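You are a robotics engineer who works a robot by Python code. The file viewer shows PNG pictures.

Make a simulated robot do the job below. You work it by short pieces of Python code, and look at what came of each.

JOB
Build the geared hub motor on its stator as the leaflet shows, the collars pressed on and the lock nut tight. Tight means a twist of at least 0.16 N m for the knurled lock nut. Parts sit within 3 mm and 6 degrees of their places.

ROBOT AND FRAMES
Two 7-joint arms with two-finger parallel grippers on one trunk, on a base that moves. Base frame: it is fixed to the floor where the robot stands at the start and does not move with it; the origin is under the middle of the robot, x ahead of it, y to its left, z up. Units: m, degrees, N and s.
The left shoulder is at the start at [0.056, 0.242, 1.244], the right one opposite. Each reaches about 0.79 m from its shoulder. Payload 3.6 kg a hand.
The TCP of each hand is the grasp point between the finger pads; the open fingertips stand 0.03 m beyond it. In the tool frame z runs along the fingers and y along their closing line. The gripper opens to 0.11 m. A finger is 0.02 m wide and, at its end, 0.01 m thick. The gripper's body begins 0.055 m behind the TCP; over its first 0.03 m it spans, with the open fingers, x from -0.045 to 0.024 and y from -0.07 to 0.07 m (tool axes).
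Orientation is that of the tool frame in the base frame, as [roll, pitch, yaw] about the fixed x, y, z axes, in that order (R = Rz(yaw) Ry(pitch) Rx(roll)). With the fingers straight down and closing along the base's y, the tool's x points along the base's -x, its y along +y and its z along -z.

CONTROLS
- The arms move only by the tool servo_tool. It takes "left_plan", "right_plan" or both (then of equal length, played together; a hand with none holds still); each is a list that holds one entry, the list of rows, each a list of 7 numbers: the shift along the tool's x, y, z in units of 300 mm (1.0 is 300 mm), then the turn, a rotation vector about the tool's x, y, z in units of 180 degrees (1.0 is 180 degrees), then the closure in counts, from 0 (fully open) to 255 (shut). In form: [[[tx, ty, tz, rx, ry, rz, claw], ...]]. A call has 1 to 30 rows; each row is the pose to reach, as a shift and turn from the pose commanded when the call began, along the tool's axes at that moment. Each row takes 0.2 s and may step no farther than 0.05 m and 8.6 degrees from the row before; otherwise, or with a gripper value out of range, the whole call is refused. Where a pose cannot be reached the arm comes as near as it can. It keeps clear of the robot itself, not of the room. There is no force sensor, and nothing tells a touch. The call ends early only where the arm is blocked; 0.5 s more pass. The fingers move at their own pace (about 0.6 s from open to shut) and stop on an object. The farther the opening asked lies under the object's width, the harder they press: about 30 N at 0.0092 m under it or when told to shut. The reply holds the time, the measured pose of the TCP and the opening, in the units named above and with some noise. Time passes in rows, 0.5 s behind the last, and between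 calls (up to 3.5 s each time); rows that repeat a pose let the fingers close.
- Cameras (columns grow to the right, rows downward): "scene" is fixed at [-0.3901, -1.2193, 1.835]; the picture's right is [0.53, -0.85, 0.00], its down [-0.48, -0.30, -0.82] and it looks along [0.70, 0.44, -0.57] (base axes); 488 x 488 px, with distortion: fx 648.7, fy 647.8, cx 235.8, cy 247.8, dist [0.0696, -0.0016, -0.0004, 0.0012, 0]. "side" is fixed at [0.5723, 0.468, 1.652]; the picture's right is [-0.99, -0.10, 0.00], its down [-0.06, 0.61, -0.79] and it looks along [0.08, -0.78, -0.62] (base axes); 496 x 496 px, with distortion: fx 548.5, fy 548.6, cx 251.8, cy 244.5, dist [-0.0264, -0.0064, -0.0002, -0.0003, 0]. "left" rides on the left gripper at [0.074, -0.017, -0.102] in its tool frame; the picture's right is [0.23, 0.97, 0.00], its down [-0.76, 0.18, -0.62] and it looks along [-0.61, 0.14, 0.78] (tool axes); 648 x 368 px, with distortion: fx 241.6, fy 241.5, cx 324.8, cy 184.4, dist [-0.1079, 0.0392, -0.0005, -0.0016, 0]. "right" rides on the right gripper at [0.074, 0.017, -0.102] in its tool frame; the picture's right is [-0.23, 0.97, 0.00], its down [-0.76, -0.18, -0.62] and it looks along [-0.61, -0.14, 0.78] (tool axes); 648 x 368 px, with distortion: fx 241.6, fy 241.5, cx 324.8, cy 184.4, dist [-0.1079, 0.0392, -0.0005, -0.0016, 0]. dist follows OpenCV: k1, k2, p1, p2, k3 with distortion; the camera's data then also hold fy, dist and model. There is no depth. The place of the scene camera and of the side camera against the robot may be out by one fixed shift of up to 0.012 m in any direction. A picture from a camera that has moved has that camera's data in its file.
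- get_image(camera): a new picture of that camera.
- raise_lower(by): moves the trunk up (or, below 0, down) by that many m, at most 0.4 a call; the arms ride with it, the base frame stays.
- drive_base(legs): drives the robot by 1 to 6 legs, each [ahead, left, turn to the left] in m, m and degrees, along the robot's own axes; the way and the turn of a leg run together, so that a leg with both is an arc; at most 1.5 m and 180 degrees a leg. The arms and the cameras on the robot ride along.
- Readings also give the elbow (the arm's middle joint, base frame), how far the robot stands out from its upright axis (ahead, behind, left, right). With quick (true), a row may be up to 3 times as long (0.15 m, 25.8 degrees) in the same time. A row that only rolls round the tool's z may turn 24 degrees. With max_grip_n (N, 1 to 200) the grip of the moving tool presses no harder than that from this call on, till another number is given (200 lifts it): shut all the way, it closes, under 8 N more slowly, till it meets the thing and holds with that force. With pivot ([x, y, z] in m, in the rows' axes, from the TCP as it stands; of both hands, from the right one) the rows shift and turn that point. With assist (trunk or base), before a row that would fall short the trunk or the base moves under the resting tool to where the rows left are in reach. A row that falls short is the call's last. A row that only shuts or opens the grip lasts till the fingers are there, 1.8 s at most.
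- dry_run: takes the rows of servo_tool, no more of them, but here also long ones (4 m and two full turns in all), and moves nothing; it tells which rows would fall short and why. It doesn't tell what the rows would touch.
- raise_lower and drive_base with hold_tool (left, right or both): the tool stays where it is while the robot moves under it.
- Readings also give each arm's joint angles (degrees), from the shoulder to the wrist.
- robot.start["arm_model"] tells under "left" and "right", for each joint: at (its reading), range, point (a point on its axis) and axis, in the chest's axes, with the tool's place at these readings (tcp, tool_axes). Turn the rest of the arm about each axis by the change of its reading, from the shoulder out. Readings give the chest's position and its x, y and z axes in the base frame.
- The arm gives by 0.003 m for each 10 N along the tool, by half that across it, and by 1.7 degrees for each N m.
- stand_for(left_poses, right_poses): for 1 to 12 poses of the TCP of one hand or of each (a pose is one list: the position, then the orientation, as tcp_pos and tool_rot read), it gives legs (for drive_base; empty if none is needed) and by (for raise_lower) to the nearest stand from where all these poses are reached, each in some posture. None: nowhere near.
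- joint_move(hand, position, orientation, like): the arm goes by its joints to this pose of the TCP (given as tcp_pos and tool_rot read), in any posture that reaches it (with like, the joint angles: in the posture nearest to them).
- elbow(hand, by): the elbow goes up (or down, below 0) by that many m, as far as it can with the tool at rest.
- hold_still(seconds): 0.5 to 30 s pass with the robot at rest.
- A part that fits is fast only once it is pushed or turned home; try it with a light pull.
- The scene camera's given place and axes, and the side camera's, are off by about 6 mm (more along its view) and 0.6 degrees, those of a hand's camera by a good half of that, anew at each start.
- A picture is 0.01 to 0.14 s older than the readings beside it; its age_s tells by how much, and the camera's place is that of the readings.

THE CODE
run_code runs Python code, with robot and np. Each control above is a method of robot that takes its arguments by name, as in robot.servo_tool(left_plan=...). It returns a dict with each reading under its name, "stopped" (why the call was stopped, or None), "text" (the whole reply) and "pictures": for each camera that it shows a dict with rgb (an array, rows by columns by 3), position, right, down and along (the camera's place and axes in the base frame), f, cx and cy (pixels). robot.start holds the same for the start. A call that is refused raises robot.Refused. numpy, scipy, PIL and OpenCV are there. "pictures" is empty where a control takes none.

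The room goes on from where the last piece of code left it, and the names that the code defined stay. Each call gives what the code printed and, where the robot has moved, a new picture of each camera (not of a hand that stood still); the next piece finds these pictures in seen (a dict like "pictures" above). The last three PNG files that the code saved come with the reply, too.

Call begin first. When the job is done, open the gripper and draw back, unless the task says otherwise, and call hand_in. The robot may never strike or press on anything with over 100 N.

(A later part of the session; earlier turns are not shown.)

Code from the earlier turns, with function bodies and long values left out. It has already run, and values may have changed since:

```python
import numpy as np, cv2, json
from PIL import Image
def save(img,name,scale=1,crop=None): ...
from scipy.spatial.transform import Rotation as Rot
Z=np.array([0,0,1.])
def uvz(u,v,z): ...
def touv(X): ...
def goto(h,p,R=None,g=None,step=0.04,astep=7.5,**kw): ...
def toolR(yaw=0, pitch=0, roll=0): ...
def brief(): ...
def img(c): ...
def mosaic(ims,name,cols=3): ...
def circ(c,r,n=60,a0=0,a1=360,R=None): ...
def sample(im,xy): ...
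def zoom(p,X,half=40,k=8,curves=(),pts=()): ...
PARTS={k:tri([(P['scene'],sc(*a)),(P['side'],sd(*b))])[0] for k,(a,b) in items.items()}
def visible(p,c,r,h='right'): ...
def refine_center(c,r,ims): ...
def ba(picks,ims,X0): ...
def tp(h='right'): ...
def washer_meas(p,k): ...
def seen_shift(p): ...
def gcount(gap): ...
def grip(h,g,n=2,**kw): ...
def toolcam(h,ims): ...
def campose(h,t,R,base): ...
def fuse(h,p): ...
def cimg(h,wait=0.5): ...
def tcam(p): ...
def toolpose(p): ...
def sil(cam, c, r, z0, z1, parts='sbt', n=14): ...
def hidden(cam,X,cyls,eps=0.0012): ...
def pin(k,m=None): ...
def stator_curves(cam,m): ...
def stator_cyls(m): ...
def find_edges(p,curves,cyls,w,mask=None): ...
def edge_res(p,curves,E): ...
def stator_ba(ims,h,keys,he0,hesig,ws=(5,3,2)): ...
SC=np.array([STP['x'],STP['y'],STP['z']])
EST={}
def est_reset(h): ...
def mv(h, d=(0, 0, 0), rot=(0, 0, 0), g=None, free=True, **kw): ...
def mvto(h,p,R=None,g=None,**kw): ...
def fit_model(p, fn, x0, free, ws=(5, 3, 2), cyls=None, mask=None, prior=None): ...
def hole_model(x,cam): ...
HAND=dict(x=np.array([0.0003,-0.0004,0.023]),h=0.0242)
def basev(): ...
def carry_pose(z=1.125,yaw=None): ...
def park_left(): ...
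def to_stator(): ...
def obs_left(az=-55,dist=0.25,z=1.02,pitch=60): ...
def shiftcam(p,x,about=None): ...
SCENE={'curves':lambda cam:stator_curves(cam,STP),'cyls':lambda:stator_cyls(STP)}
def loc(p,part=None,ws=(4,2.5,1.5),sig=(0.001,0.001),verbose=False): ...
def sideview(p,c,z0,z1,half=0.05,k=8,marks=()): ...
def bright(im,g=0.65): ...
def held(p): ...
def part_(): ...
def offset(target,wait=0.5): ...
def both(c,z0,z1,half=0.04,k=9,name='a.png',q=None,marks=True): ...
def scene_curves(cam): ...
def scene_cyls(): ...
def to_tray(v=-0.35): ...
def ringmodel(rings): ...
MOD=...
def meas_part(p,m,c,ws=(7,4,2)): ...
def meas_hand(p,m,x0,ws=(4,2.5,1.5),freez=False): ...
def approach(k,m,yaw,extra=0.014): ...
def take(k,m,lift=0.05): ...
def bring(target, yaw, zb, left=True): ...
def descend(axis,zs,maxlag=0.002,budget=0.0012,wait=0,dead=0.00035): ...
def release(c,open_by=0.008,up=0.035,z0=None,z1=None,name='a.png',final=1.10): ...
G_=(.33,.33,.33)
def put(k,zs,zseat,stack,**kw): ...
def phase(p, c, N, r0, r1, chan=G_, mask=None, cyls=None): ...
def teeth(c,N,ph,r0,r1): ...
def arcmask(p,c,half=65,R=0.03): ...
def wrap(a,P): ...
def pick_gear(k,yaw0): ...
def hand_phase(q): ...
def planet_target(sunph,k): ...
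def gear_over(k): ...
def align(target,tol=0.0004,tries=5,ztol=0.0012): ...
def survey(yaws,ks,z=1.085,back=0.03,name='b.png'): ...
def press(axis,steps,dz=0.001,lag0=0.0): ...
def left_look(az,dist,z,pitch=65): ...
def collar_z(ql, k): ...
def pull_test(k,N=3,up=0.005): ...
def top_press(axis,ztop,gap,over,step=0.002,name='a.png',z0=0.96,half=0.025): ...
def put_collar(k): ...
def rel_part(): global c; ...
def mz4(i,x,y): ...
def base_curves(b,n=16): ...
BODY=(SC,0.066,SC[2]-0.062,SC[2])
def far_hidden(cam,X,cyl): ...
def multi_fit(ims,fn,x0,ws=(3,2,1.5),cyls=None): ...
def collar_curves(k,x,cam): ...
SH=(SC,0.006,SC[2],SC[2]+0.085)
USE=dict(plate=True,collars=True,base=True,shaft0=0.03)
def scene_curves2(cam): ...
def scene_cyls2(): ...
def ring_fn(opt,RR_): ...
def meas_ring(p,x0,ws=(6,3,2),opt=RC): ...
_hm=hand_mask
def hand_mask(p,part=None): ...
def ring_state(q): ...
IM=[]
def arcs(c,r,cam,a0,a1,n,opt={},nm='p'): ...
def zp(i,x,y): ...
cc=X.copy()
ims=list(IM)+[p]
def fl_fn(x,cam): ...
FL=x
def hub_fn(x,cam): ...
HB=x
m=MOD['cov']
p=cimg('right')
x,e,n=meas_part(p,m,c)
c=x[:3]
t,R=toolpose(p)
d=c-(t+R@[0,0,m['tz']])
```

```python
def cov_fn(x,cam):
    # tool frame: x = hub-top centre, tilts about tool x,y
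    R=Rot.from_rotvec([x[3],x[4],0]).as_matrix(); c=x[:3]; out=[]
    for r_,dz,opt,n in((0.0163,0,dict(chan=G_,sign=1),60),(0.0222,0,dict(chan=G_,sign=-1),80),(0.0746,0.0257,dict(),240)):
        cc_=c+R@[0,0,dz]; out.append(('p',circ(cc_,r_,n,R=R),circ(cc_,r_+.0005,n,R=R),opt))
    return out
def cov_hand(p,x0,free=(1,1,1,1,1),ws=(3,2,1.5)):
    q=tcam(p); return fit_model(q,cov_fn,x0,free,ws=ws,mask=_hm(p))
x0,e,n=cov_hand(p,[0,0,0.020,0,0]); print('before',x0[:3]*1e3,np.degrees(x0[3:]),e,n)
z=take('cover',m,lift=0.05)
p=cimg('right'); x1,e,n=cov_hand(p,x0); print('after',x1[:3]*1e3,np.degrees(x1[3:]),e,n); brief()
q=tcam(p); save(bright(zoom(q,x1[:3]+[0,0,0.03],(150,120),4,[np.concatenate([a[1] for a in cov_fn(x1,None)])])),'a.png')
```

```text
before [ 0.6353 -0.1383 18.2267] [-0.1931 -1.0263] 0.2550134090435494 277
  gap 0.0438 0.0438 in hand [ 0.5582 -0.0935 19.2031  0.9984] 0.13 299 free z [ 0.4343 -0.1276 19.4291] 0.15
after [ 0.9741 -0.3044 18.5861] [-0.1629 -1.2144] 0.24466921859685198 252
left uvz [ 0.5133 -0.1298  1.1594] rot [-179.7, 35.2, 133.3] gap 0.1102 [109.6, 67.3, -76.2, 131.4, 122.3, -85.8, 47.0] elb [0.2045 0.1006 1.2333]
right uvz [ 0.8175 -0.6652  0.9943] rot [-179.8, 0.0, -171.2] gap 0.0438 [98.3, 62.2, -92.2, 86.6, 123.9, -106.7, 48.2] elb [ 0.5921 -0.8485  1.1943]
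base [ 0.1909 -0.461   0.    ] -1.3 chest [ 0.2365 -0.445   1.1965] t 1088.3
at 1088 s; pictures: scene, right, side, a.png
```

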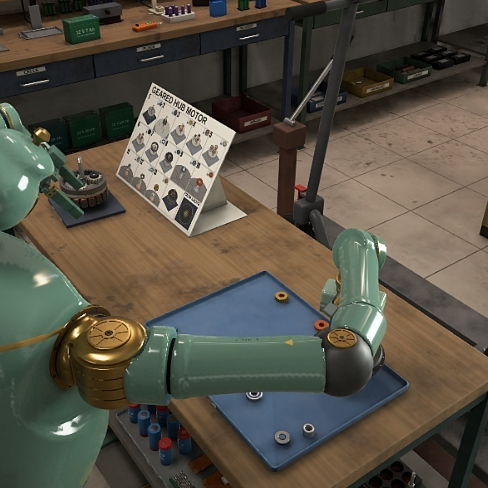

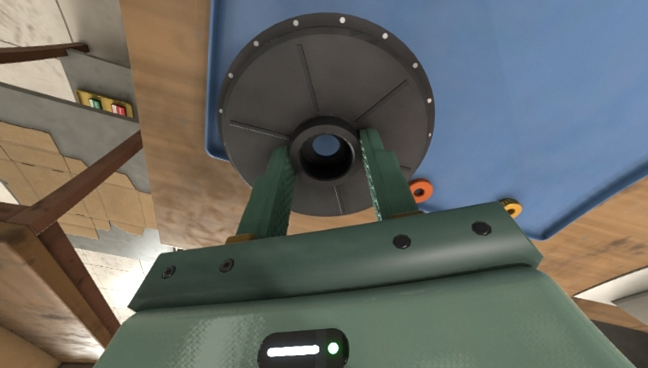

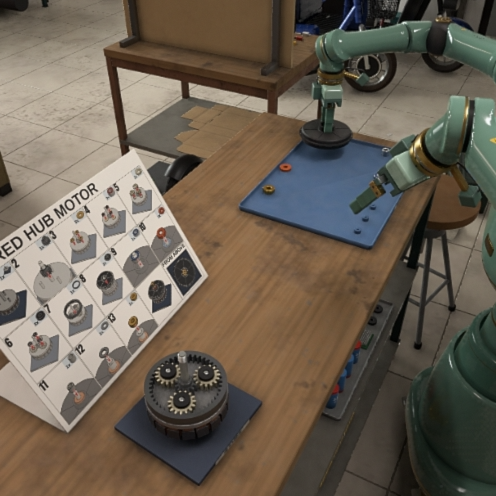

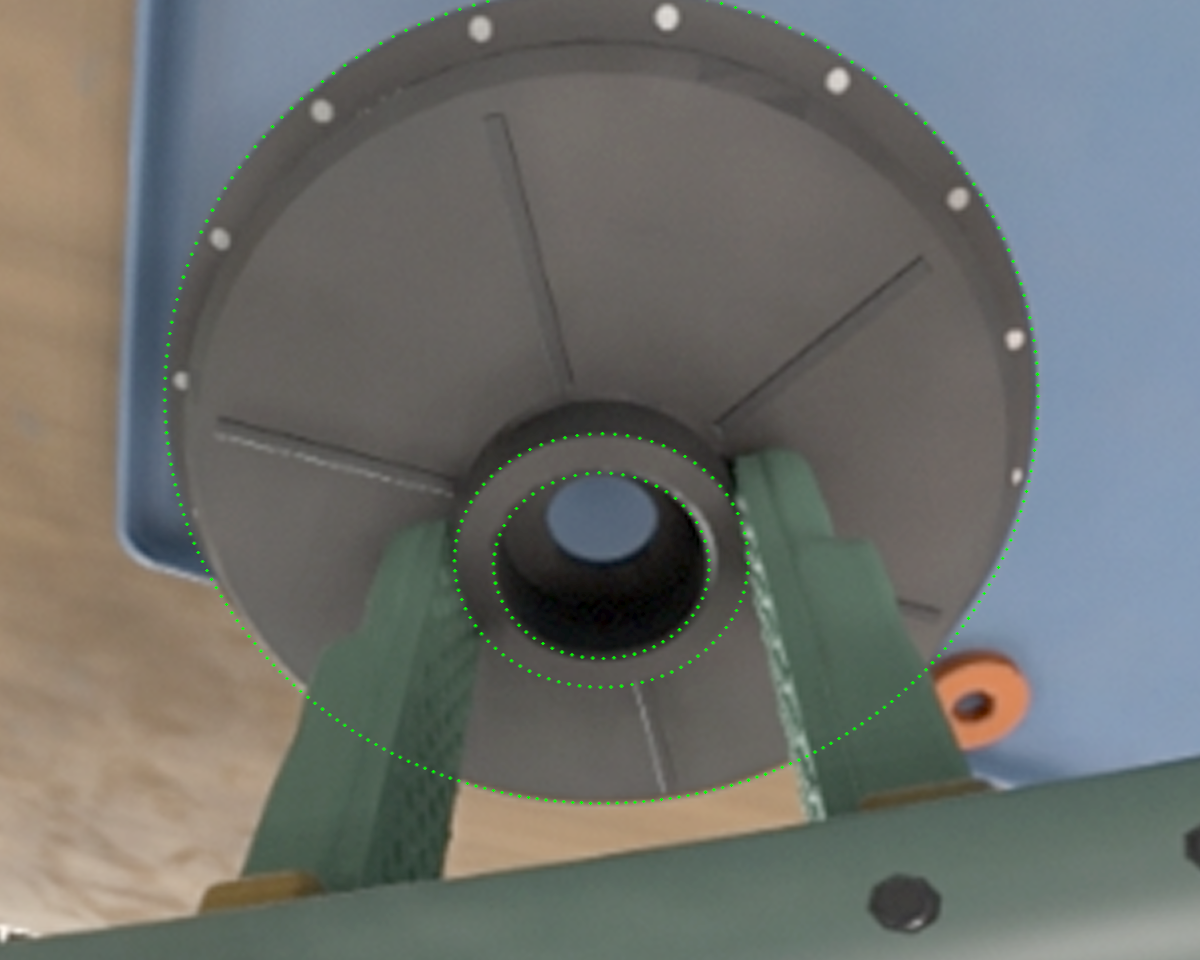

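```python
HAND['x']=np.array([0.00055,-0.0001,0.0193]); HAND['r']=0.0746; XC0=x1.copy()
carry_pose(1.135); to_stator()
R=toolR(24,0); lever=R@(HAND['x']+[0,0,HAND['h']])
mvto('right',np.r_[(SC-lever)[:2],1.135],R,astep=8)
obs_left(-65,0.26,1.02,60)
mvto('right',np.r_[SC[:2],SC[2]+0.102]-lever,R)
p=cimg('right'); x1,e,n=cov_hand(p,XC0); print('in hand',x1[:3]*1e3,np.degrees(x1[3:]),e,n); brief()
pl=cimg('left',0); ql=loc(pl,None,sig=(0.003,0.003),verbose=True)
b,Rr=held(p); print('bottom by readings',touv(b-SC)*1e3)
save(bright(sideview(ql,SC,0.88,1.12,0.11,4)),'a.png'); save(bright(p['rgb']),'b.png',2)
```

```text
base uv [0.1817 0.3456 0.    ] -1.1
in hand [ 1.2676  0.1302 19.097 ] [ 0.3841 -1.6824] 0.18247155532929082 241
left uvz [0.6324 0.3613 1.0327] rot [179.7, 59.9, 93.0] gap 0.1102 [77.8, 16.5, -78.8, 105.0, 85.1, -46.2, 10.9] elb [0.4104 0.7547 1.0895]
right uvz [0.6884 0.2383 1.1157] rot [179.9, 0.2, -178.0] gap 0.0438 [124.5, 58.2, -100.8, 112.5, 146.4, -117.4, 90.4] elb [ 0.5824 -0.0299  1.2724]
base [0.1817 0.3453 0.    ] -1.1 chest [0.232  0.3605 1.1932] t 1100.4
loc [-1.6113 -0.0909  1.4314  7.1045 -1.0649 -1.2187] (0.25, 116)
bottom by readings [  1.2345  -0.9618 102.0991]
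at 1100 s; pictures: scene, right, left, side, a.png, b.png
```

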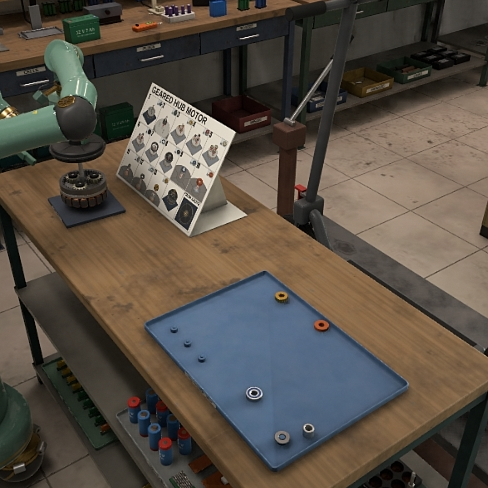

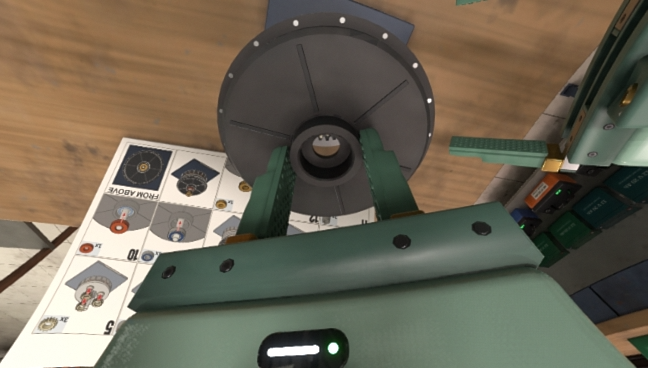

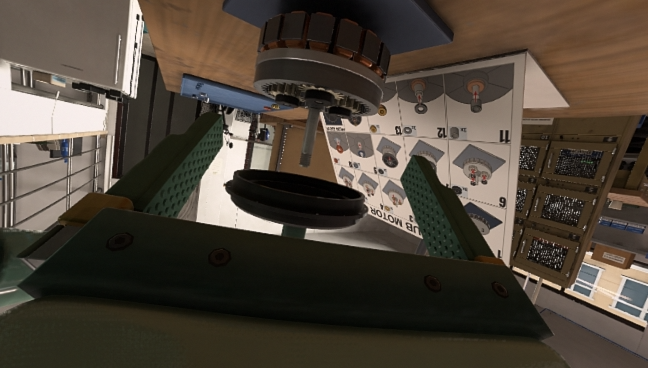

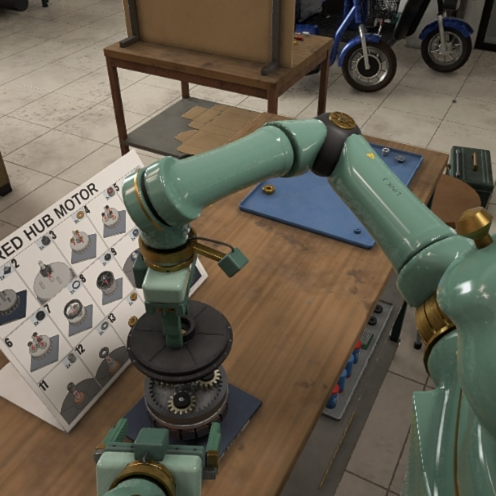

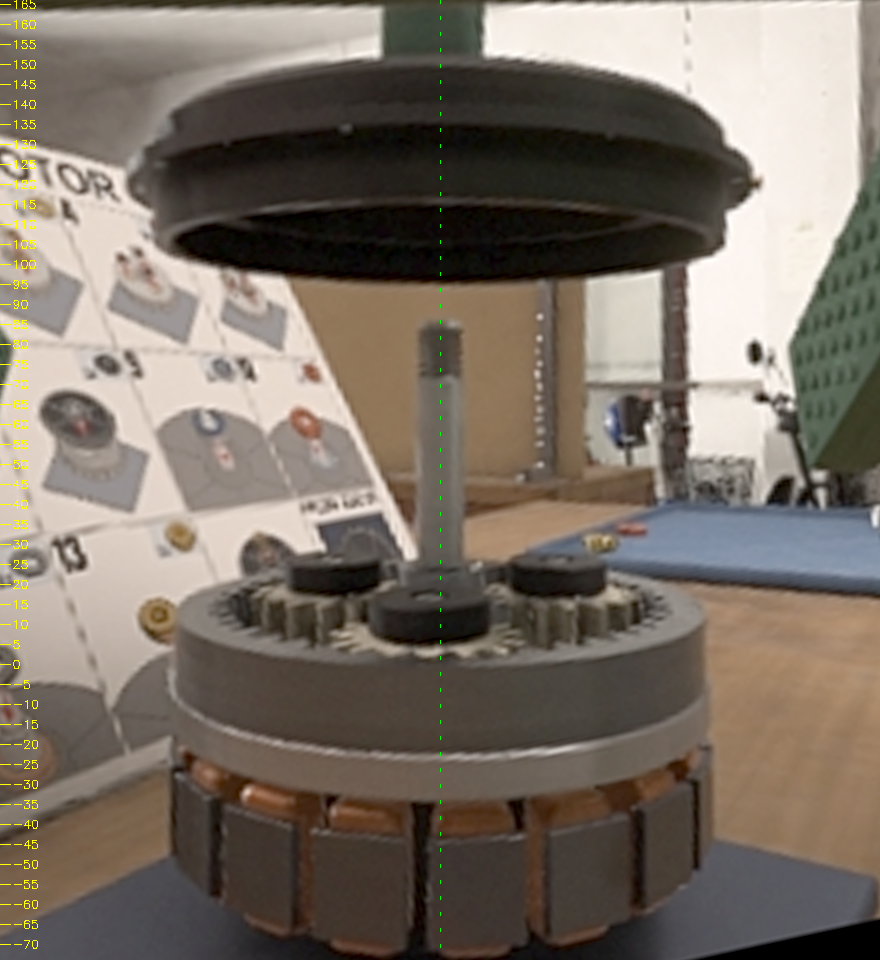

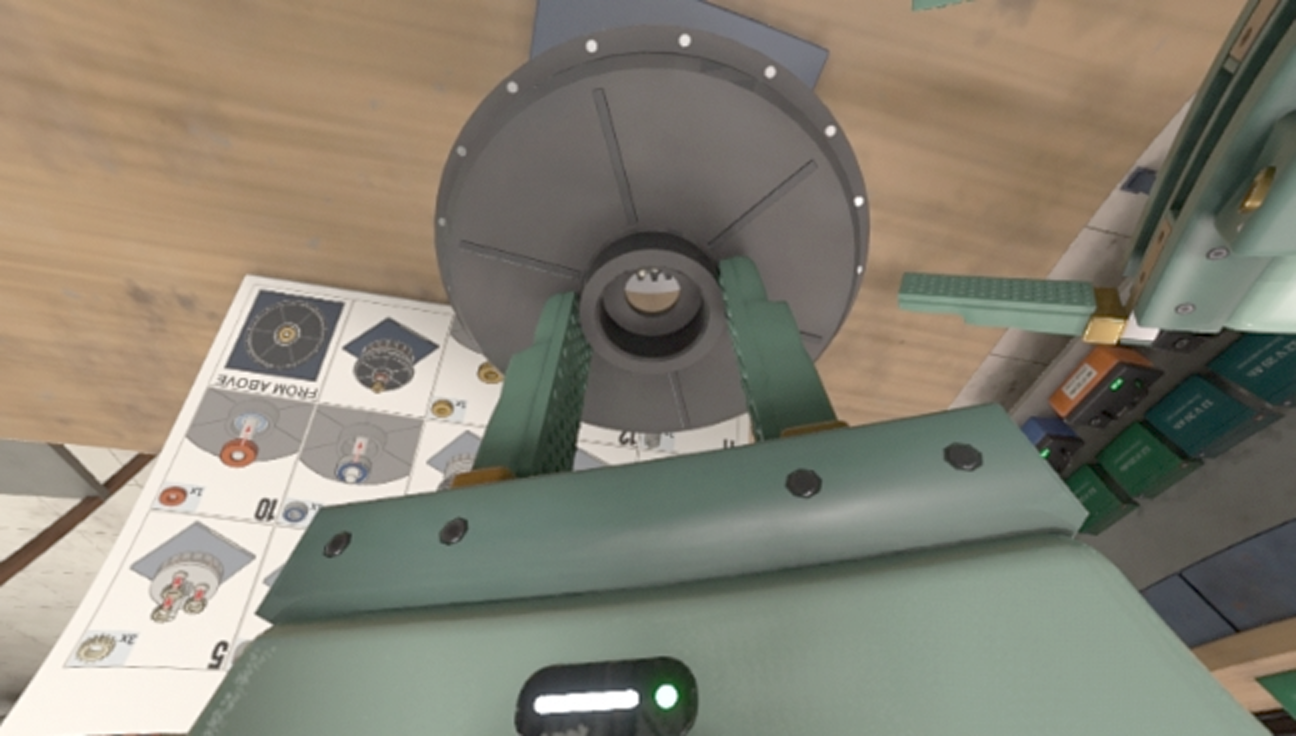

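```python
_part0=part_
def part_():
    if HAND.get('cover'): return (HAND['x']+[0,0,0.025],0.0746,0.003)
    return (HAND['x'],HAND['r'],HAND['h'])
HAND['cover']=True
def stat_extra(cam):
    # ring gear and plate outline, for the side view only
    if cam[2]>1.12: return []
    out=[arcs(SC+0.015*Z,0.0638,cam,-70,70,40,nm='plate'),arcs(SC,0.0641,cam,-70,70,40,dict(chan=G_,sign=1),nm='plate'),arcs(SC-0.008*Z,0.0641,cam,-70,70,40,dict(chan=G_,sign=-1),nm='plate')]
    out+=[('plate',)+x for x in sil(cam,SC,0.0639,SC[2]-0.007,SC[2]+0.014,'s',14)]
    return out
print(BODY,SH)
USE['extra']=stat_extra
ql=loc(pl,None,sig=(0.003,0.003),verbose=True)
q=loc(p,part_(),verbose=True); b,Rr=held(q); print('bottom',touv(b-SC)*1e3)
cv=SCENE['curves'](ql['position'])
save(bright(zoom(ql,SC+0.04*Z,(110,125),5,[ql['pts'],circ(b,0.068,90),circ(b,0.065,90),circ(b+0.0145*Z,0.0746,90)]),0.5)[::-1,::-1].copy(),'a.png')
save(bright(zoom(q,(330,60),(120,60),5,[q['pts']])),'b.png')
```

```text
(array([ 0.7267, -0.0345,  0.9539]), 0.066, np.float64(0.8918864837421756), np.float64(0.9538864837421757)) (array([ 0.7267, -0.0345,  0.9539]), 0.006, np.float64(0.9538864837421757), np.float64(1.0388864837421756))
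loc [-1.6306 -0.6291  1.1066  6.7356 -1.6636 -0.8526] (0.3, 226)
loc [-0.6353  0.1549 -0.0752  0.0467  0.212   0.0939] (0.11, 15)
bottom [  0.5506  -1.0537 102.0067]
at 1100 s; pictures: a.png, b.png
```

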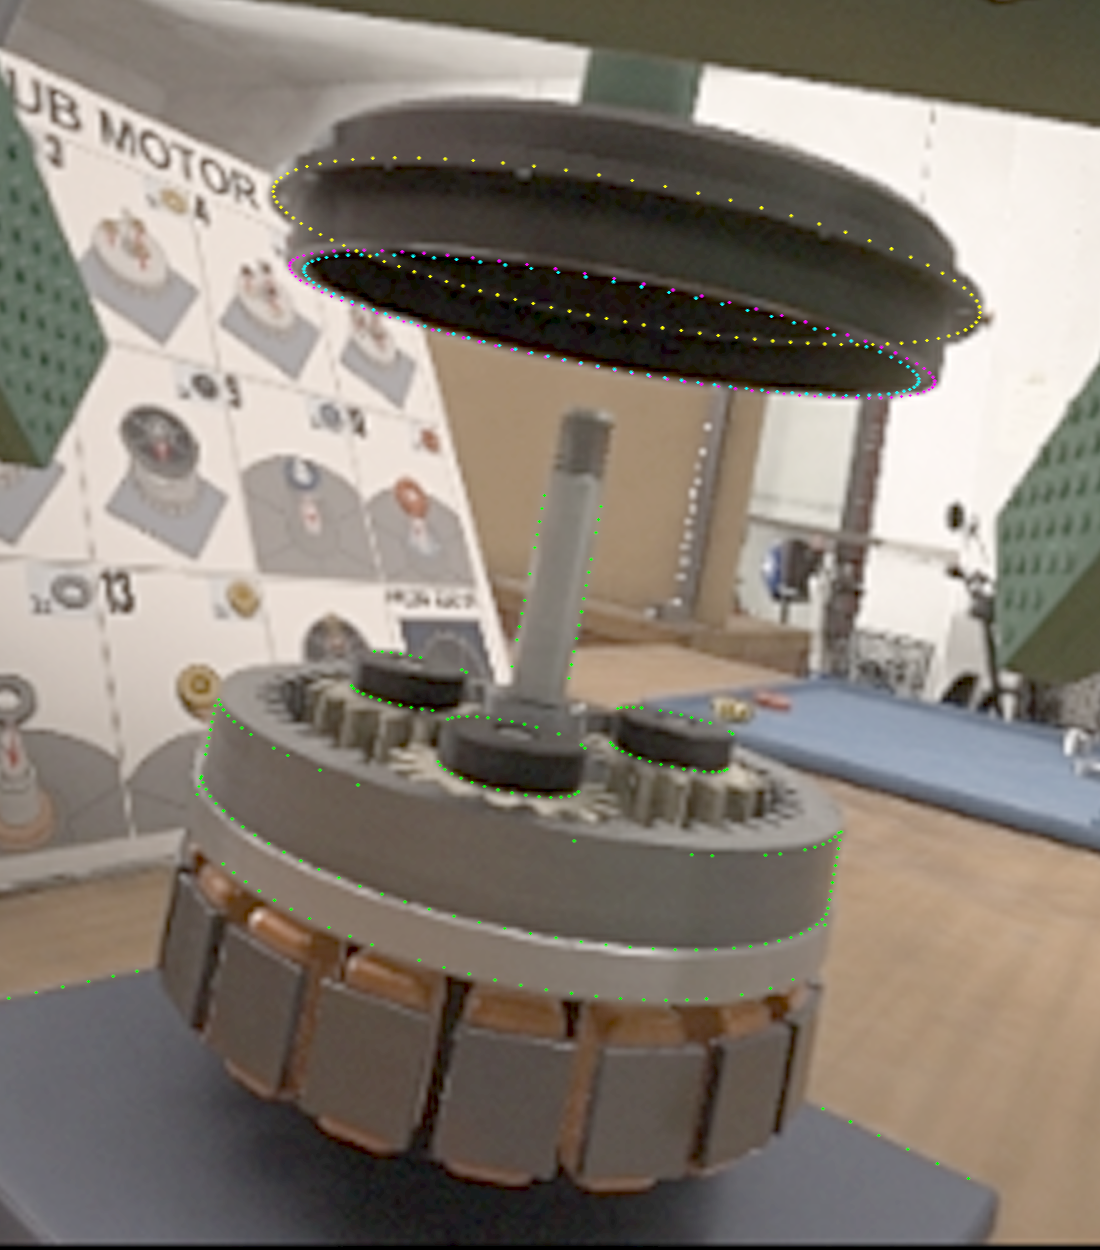

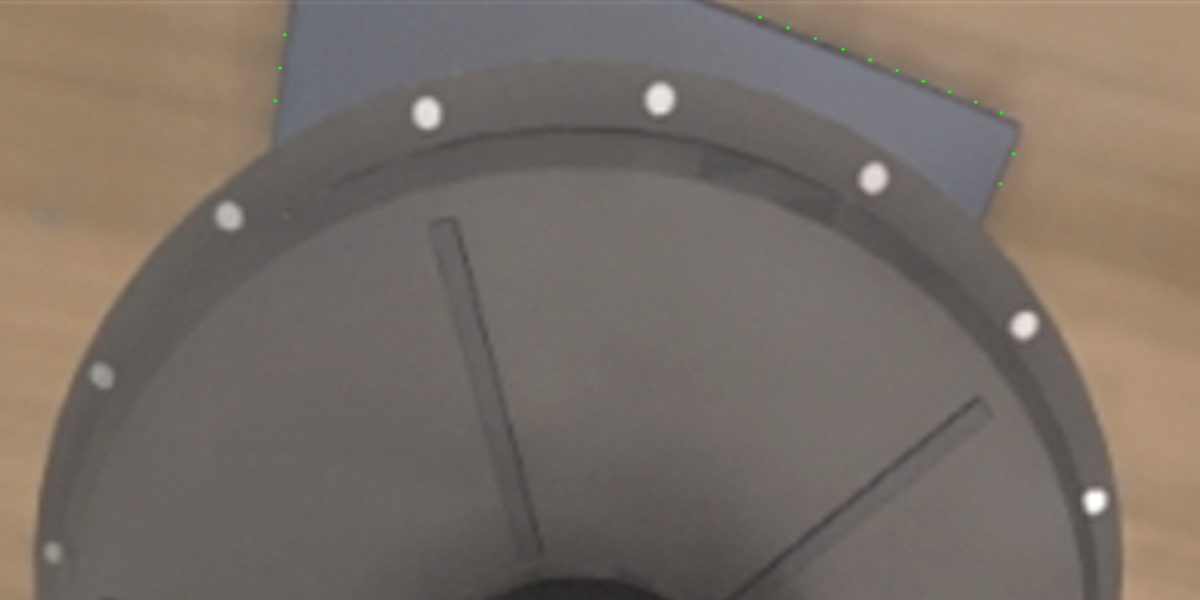

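```python
def base_curves(b,n=16):
    n=int(n*2.5)
    a=np.radians(b['ang']); ex=np.array([np.cos(a),np.sin(a),0]);ey=np.cross(Z,ex); c=SC+np.array([b['x'],b['y'],b['z']]); out=[]
    for e1,e2,h1,h2 in((ex,ey,b['hx'],b['hy']),(-ex,ey,b['hx'],b['hy']),(ey,ex,b['hy'],b['hx']),(-ey,ex,b['hy'],b['hx'])):
        X=c+h1*e1+np.outer(np.linspace(-0.95,0.95,n)*h2,e2); out.append(('base',X,X+0.001*e1,dict(chan=(1,0.2,-0.8),sign=1)))
    return out
HAND['m']['track']=False
d,q=align(SC+0.080*Z,tries=3)
lag,q=descend(SC,[0.068,0.062,0.058,0.053,0.045,0.036],budget=0.001)
p=q; pl=cimg('left',0)
save(bright(zoom(tcam(q),HAND['x'],(60,60),8)),'b.png')
save(bright(zoom(pl,SC+0.03*Z,(110,100),5),0.5)[::-1,::-1].copy(),'a.png')
```

```text
off uvz mm [ -0.56   1.07 -22.06] tilt [-0.1   0.12] (0.06, 39)
  off uvz mm [0.95 0.22 0.23] tilt [-0.1   0.14] (0.06, 42)
  off uvz mm [-0.54 -0.6  -0.04] tilt [-0.09  0.13] (0.04, 40)
  z 68.0 seen 68.2 lag 0.2 off [ 0.15 -0.63] gap 0.0438 (0.05, 43) 
  z 62.0 seen 61.7 lag -0.3 off [-0.68 -0.87] gap 0.0438 (0.07, 42) 
  z 58.0 seen 58.1 lag 0.1 off [ 0.11 -1.32] gap 0.0438 (0.08, 44) 
  z 53.0 seen 52.7 lag -0.3 off [ 0.12 -0.03] gap 0.0438 (0.08, 45) 
  z 45.0 seen 44.3 lag -0.7 off [ 0.86 -0.78] gap 0.0438 (0.06, 46) 
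  z 36.0 seen 36.1 lag 0.1 off [ 0.49 -0.84] gap 0.0438 (0.08, 45)
at 1108 s; pictures: scene, right, side, b.png, a.png
```

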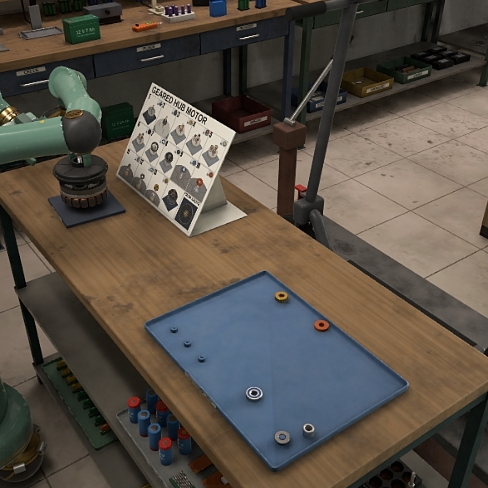

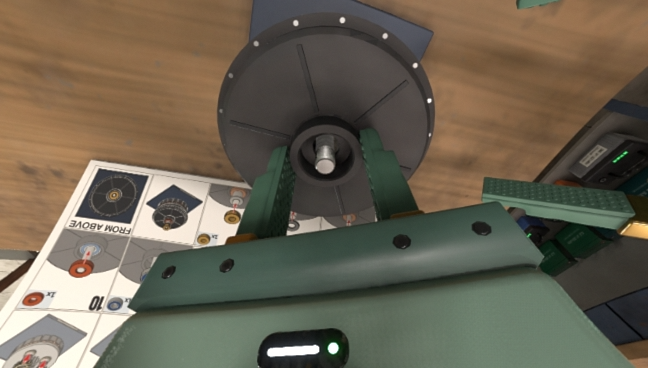

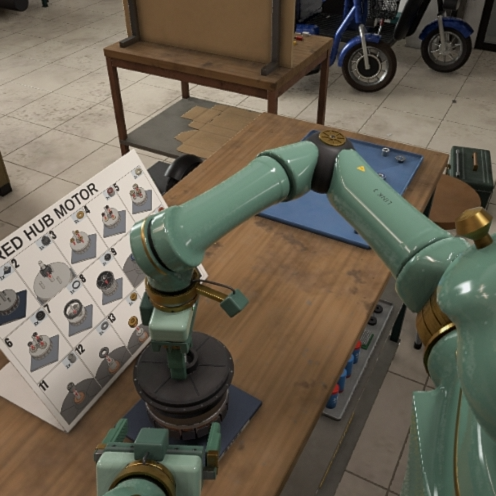

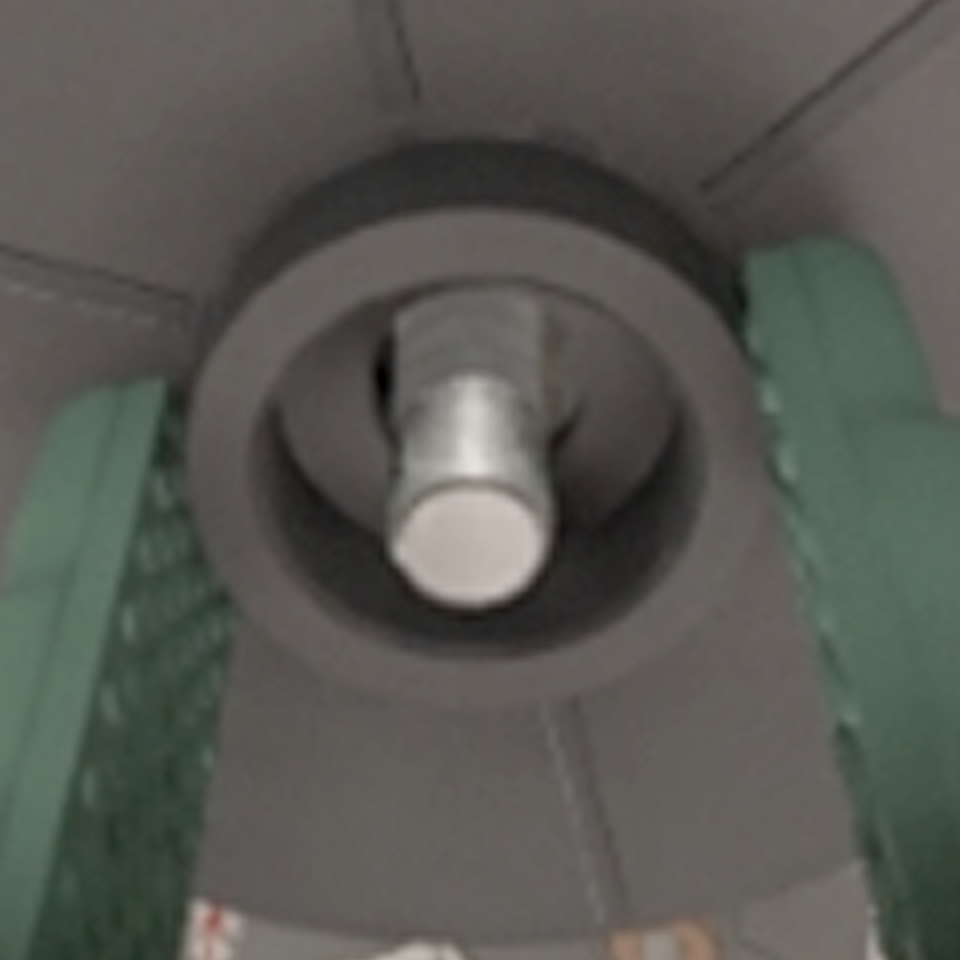

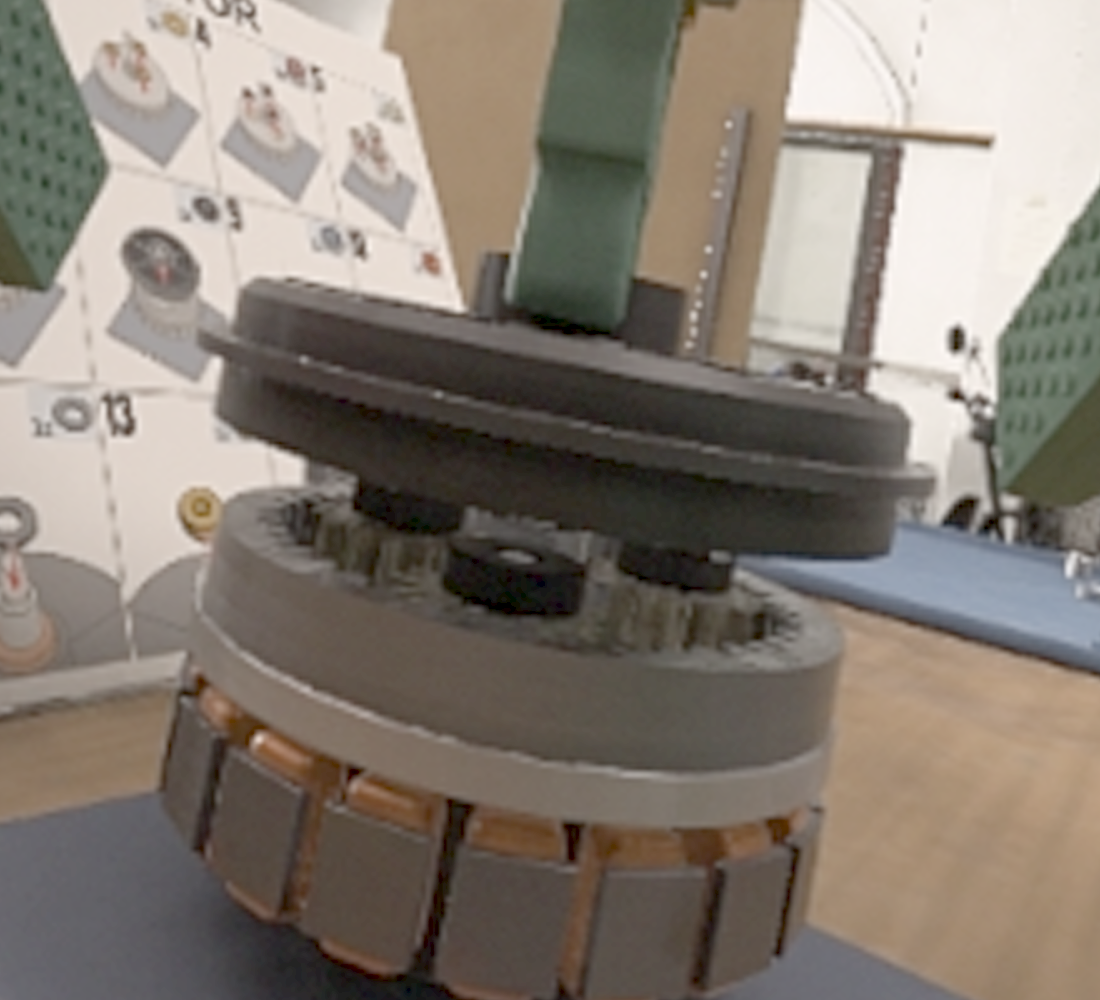

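```python
USE['collars']=False; USE['shaft0']=0.07
def side_lat(ql,c,r,z0,z1,w=3,opt={}):
    # lateral offset (m, to the right as seen) and radius of an upright cylinder from its two side outlines
    d=np.array(c)-ql['position'];d[2]=0;d/=np.linalg.norm(d); ex=np.cross(d,Z)
    fn=lambda x,cam:[('c',)+s+(opt,) for s in sil(cam,np.array(c)+x[0]*ex,x[1],z0,z1,'s',14)]
    x,e,n=fit_model(ql,fn,[0,r],[1,1],ws=(w,2,1.5)); return x[0],x[1],e,n,ex
def tip_ray(p,zt):
    q=tcam(p); fn=lambda x,cam:[('t',circ(x[:3],x[3],20,90,270),circ(x[:3],x[3]+.0005,20,90,270),dict(chan=G_,sign=-1)),('t',circ(x[:3],x[3],20,-90,90),circ(x[:3],x[3]+.0005,20,-90,90),dict(chan=G_,sign=-1))]
    x,e,n=fit_model(q,fn,[0.0005,0,zt,0.0055],[1,1,0,1],ws=(4,2,1.5)); return x,e,n
def cov_state(zb,show=True):
    p=cimg('right',0.5); q=loc(p,part_()); b,R=held(q); pl=cimg('left',0)
    USE['cyls']={'cov':(SC,0.075,b[2],b[2]+0.03)}; ql=loc(pl,None,sig=(0.003,0.003))
    s=side_lat(ql,SC,0.068,b[2]+0.001,b[2]+0.010); top=min(0.013,b[2]-SC[2]-0.004); r_=side_lat(ql,SC,0.064,SC[2]+min(0.002,top-0.006),SC[2]+top); 
    fn=lambda x,cam:[arcs(np.r_[b[:2],x[0]],0.068,cam,-85,85,60,dict(chan=G_,sign=1))]
    zz,e,n=fit_model(ql,fn,[b[2]],[1],ws=(4,2,1.5))
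    zt=HAND['x'][2]-(0.0845-(b[2]-SC[2]+0.040)); x,et,nt=tip_ray(p,zt); o=x[:2]-HAND['x'][:2]; ow=R@np.r_[o,0]
    print(f'right loc: bottom {(touv(b-SC)*1e3).round(2)} | left z {(zz[0]-SC[2])*1e3:.1f} ({e:.2f}) skirt lat {s[0]*1e3:.2f} r {s[1]*1e3:.1f} ({s[2]:.2f},{s[3]}) ring lat {r_[0]*1e3:.2f} r {r_[1]*1e3:.1f} ({r_[2]:.2f},{r_[3]}) ex {touv(s[4]).round(2)} | tip-hub tool {(o*1e3).round(2)} uv {(touv(ow)*1e3).round(2)} r {x[3]*1e3:.2f} {et:.2f}',ql['fit'])
    if show:
        a=bright(sideview(ql,SC,0.93,1.03,0.085,6),0.5); z=bright(zoom(tcam(p),HAND['x'],(37,37.5),8,[circ(x[:3],x[3],20)])); H=min(len(a),len(z)); Image.fromarray(np.hstack([a[:H],z[:H]])).save('a.png')
    return dict(b=b,lat=s[0]-r_[0],ex=s[4],o=o,R=R,ql=ql,q=q,cam=tcam(p)['position'])
S=cov_state(0.036)
mv('right',(0,0,-0.014),step=0.005); S=cov_state(0.022)
```

```text
right loc: bottom [-0.34  0.63 36.21] | left z 35.5 (0.27) skirt lat -0.80 r 68.4 (0.08,28) ring lat -0.38 r 63.1 (0.11,28) ex [-0.88 -0.47  0.  ] | tip-hub tool [-0.03 -0.73] uv [ 0.32 -0.66  0.  ] r 5.08 0.17 (0.3, 159)
right loc: bottom [ 0.56  0.34 22.25] | left z 21.5 (0.29) skirt lat -1.75 r 68.4 (0.10,18) ring lat -0.56 r 63.2 (0.07,26) ex [-0.89 -0.47  0.  ] | tip-hub tool [ 0.69 -0.29] uv [-0.52 -0.54 -0.  ] r 5.00 0.10 (0.21, 146)
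at 1110 s; pictures: scene, right, side, a.png
```

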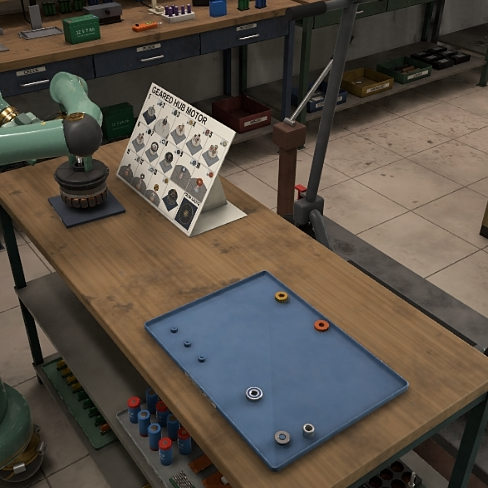

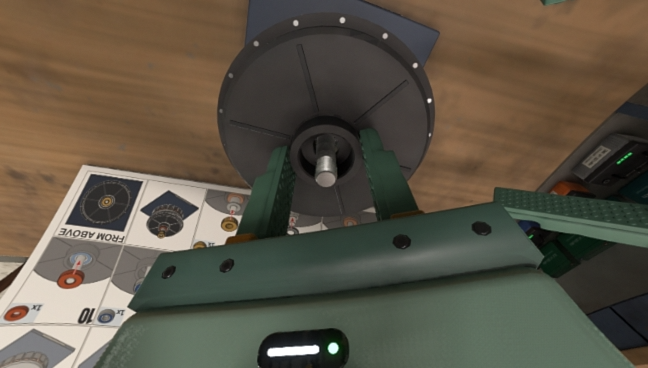

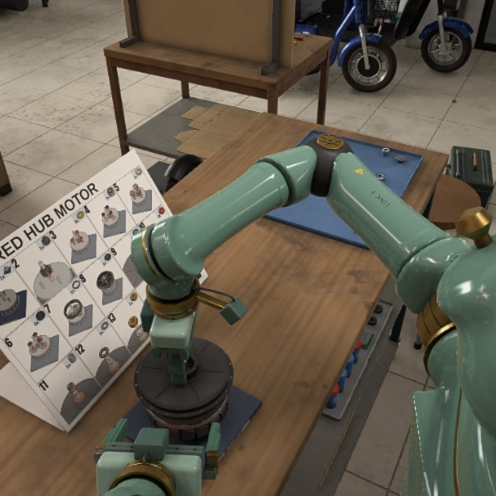

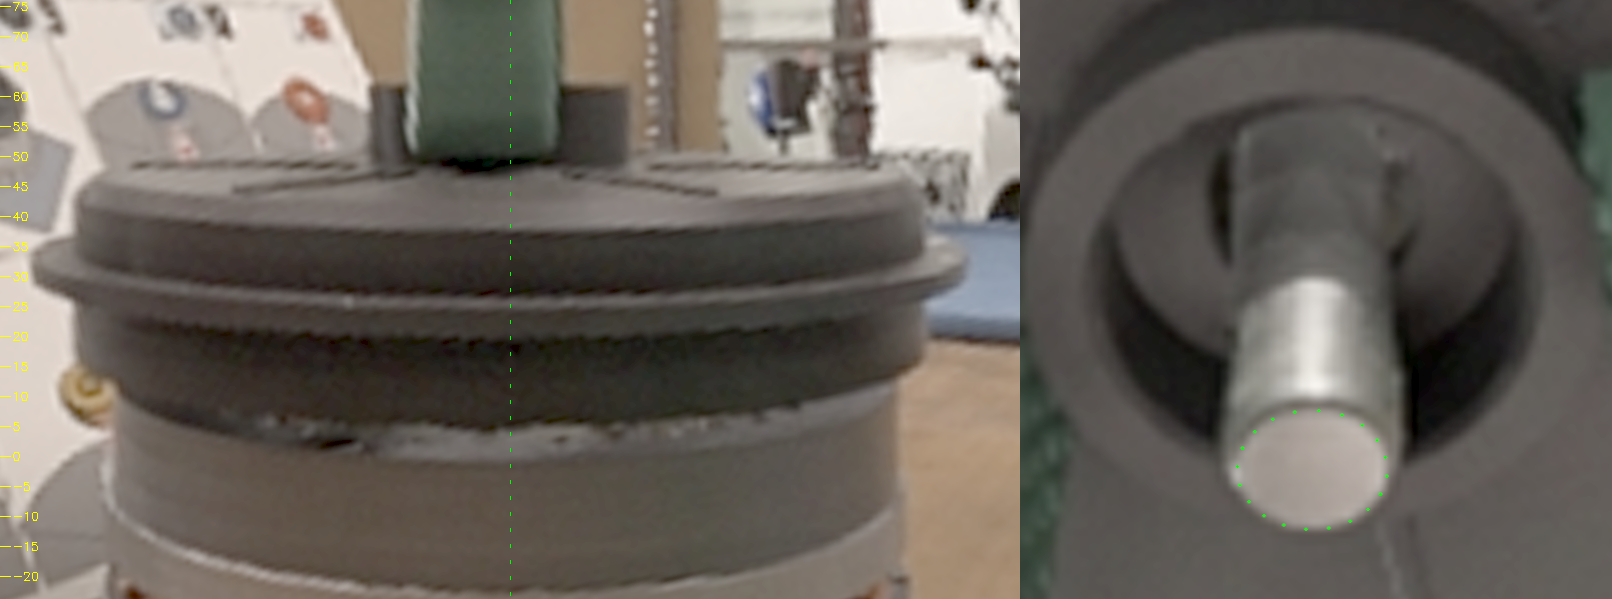

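```python
mv('right',uvz(-0.0008,-0.00055,-0.004),nmin=2); S=cov_state(0.018)
```

```text
right loc: bottom [-0.64  0.02 18.01] | left z 17.3 (0.26) skirt lat -0.33 r 68.4 (0.19,20) ring lat -0.55 r 63.1 (0.10,25) ex [-0.88 -0.47  0.  ] | tip-hub tool [-0.61 -0.36] uv [ 0.71 -0.08  0.  ] r 5.00 0.13 (0.16, 132)
at 1112 s; pictures: scene, right, side, a.png
```

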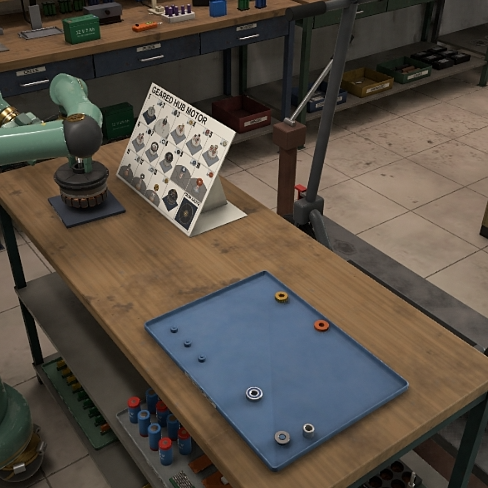

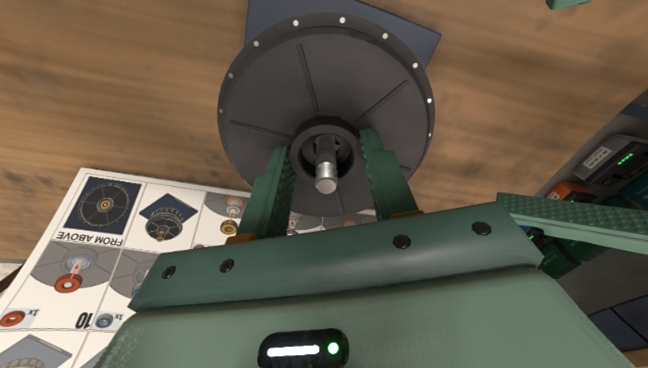

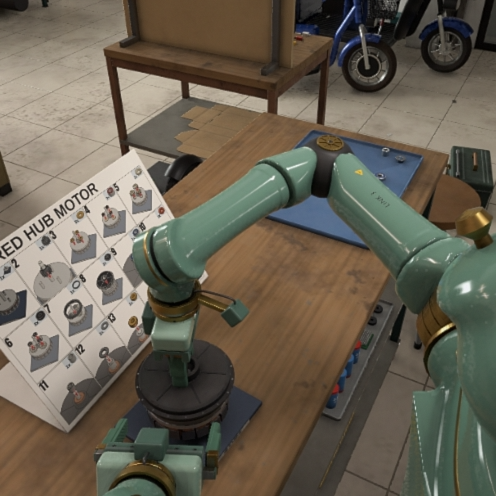

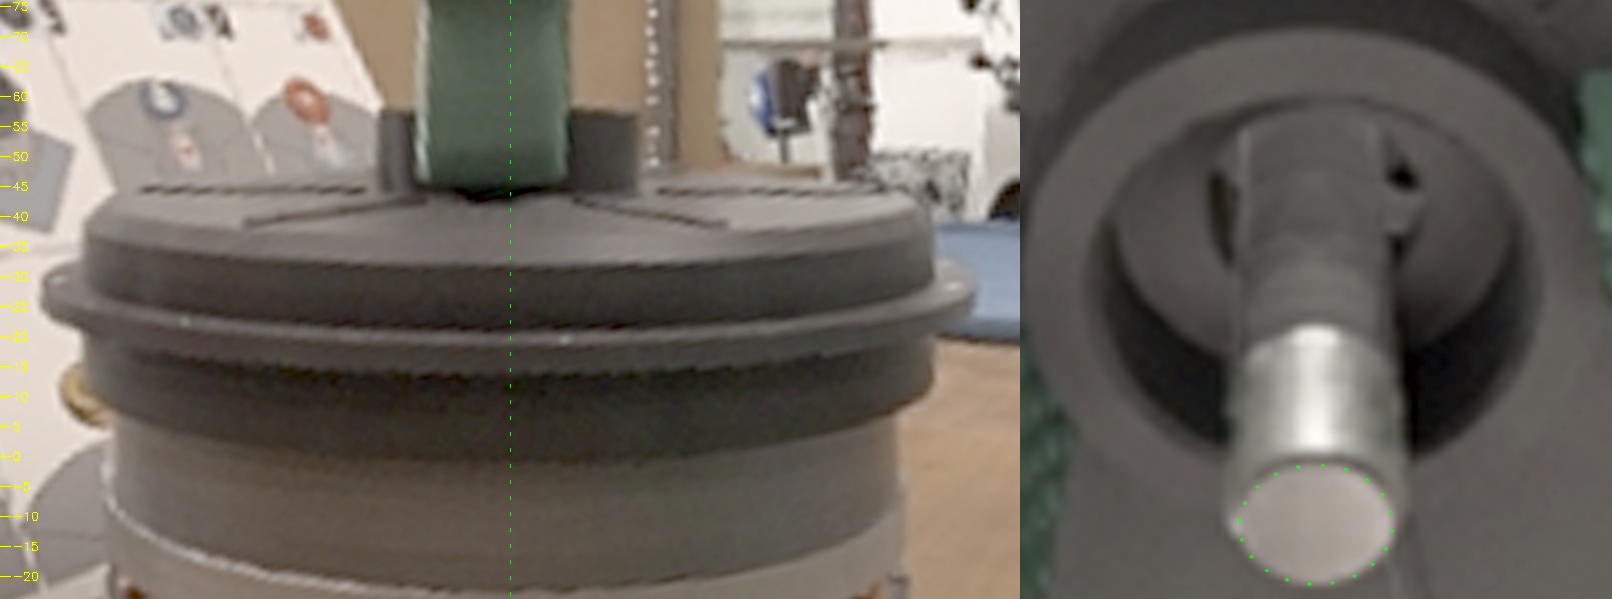

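```python
zc=0.018
mv('right',uvz(0.0002,-0.0001,-0.002),nmin=2); zc-=0.002
for i in range(7):
    S=cov_state(zc,show=True); lag=S['b'][2]-SC[2]-zc; x1,e,n=cov_hand(S['q'],XC0); print(f'   cmd {zc*1e3:.1f} lag {lag*1e3:.1f} in hand',(x1[:3]*1e3).round(1),np.degrees(x1[3:]).round(1))
    if lag>0.0018 or i==6: break
    mv('right',(0,0,-0.002),nmin=2,free=False); zc-=0.002
```

```text
right loc: bottom [-0.48  0.02 15.95] | left z 15.1 (0.20) skirt lat -0.47 r 68.5 (0.21,20) ring lat -0.57 r 63.2 (0.14,22) ex [-0.88 -0.47  0.  ] | tip-hub tool [-0.45 -0.3 ] uv [ 0.53 -0.09  0.  ] r 4.99 0.08 (0.15, 131)
   cmd 16.0 lag -0.1 in hand [ 1.2  0.4 19. ] [ 0.7 -1.5]
right loc: bottom [-0.23 -0.15 13.76] | left z 12.9 (0.29) skirt lat -1.47 r 69.3 (0.19,16) ring lat -0.37 r 63.0 (0.12,18) ex [-0.89 -0.47  0.  ] | tip-hub tool [-0.36  0.07] uv [0.3  0.21 0.  ] r 4.96 0.14 (0.17, 125)
   cmd 14.0 lag -0.2 in hand [ 1.3  0.2 19.1] [ 0.4 -1.8]
right loc: bottom [-0.1   0.08 11.99] | left z 11.2 (0.28) skirt lat -0.60 r 68.3 (0.12,19) ring lat -0.46 r 63.1 (0.13,15) ex [-0.88 -0.47  0.  ] | tip-hub tool [-0.03 -0.36] uv [ 0.17 -0.31  0.  ] r 4.98 0.08 (0.17, 122)
   cmd 12.0 lag -0.0 in hand [ 1.2  0.4 19. ] [ 0.7 -1.6]
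right loc: bottom [-0.09  0.5   9.77] | left z 8.7 (0.28) skirt lat -1.59 r 69.0 (0.24,17) ring lat -0.39 r 63.0 (0.17,15) ex [-0.88 -0.47  0.  ] | tip-hub tool [ 0.08 -0.72] uv [ 0.22 -0.69  0.  ] r 4.94 0.08 (0.18, 121)
   cmd 10.0 lag -0.2 in hand [ 1.3  0.3 19. ] [ 0.6 -1.7]
right loc: bottom [-0.01  0.49  8.14] | left z 7.2 (0.19) skirt lat -0.74 r 67.9 (0.19,15) ring lat -0.25 r 63.7 (0.17,15) ex [-0.88 -0.47  0.  ] | tip-hub tool [ 0.04 -0.53] uv [ 0.18 -0.5  -0.  ] r 4.95 0.13 (0.18, 114)
   cmd 8.0 lag 0.1 in hand [ 1.2  0.4 19. ] [ 0.7 -1.6]
right loc: bottom [-0.27 -0.13  5.4 ] | left z 4.6 (0.29) skirt lat -0.38 r 67.7 (0.09,16) ring lat -0.18 r 63.6 (0.22,15) ex [-0.88 -0.47  0.  ] | tip-hub tool [-0.3  -0.05] uv [0.3  0.08 0.  ] r 4.90 0.14 (0.13, 98)
   cmd 6.0 lag -0.6 in hand [ 1.2  0.5 19. ] [ 0.8 -1.6]
right loc: bottom [-0.26  0.43  5.02] | left z 3.8 (0.33) skirt lat -0.09 r 67.5 (0.17,16) ring lat -0.04 r 63.5 (0.18,12) ex [-0.88 -0.47  0.  ] | tip-hub tool [-0.19 -0.81] uv [ 0.5  -0.66  0.  ] r 4.92 0.10 (0.14, 92)
   cmd 4.0 lag 1.0 in hand [ 1.2  0.4 19. ] [ 0.7 -1.6]
at 1120 s; pictures: scene, right, side, a.png
```

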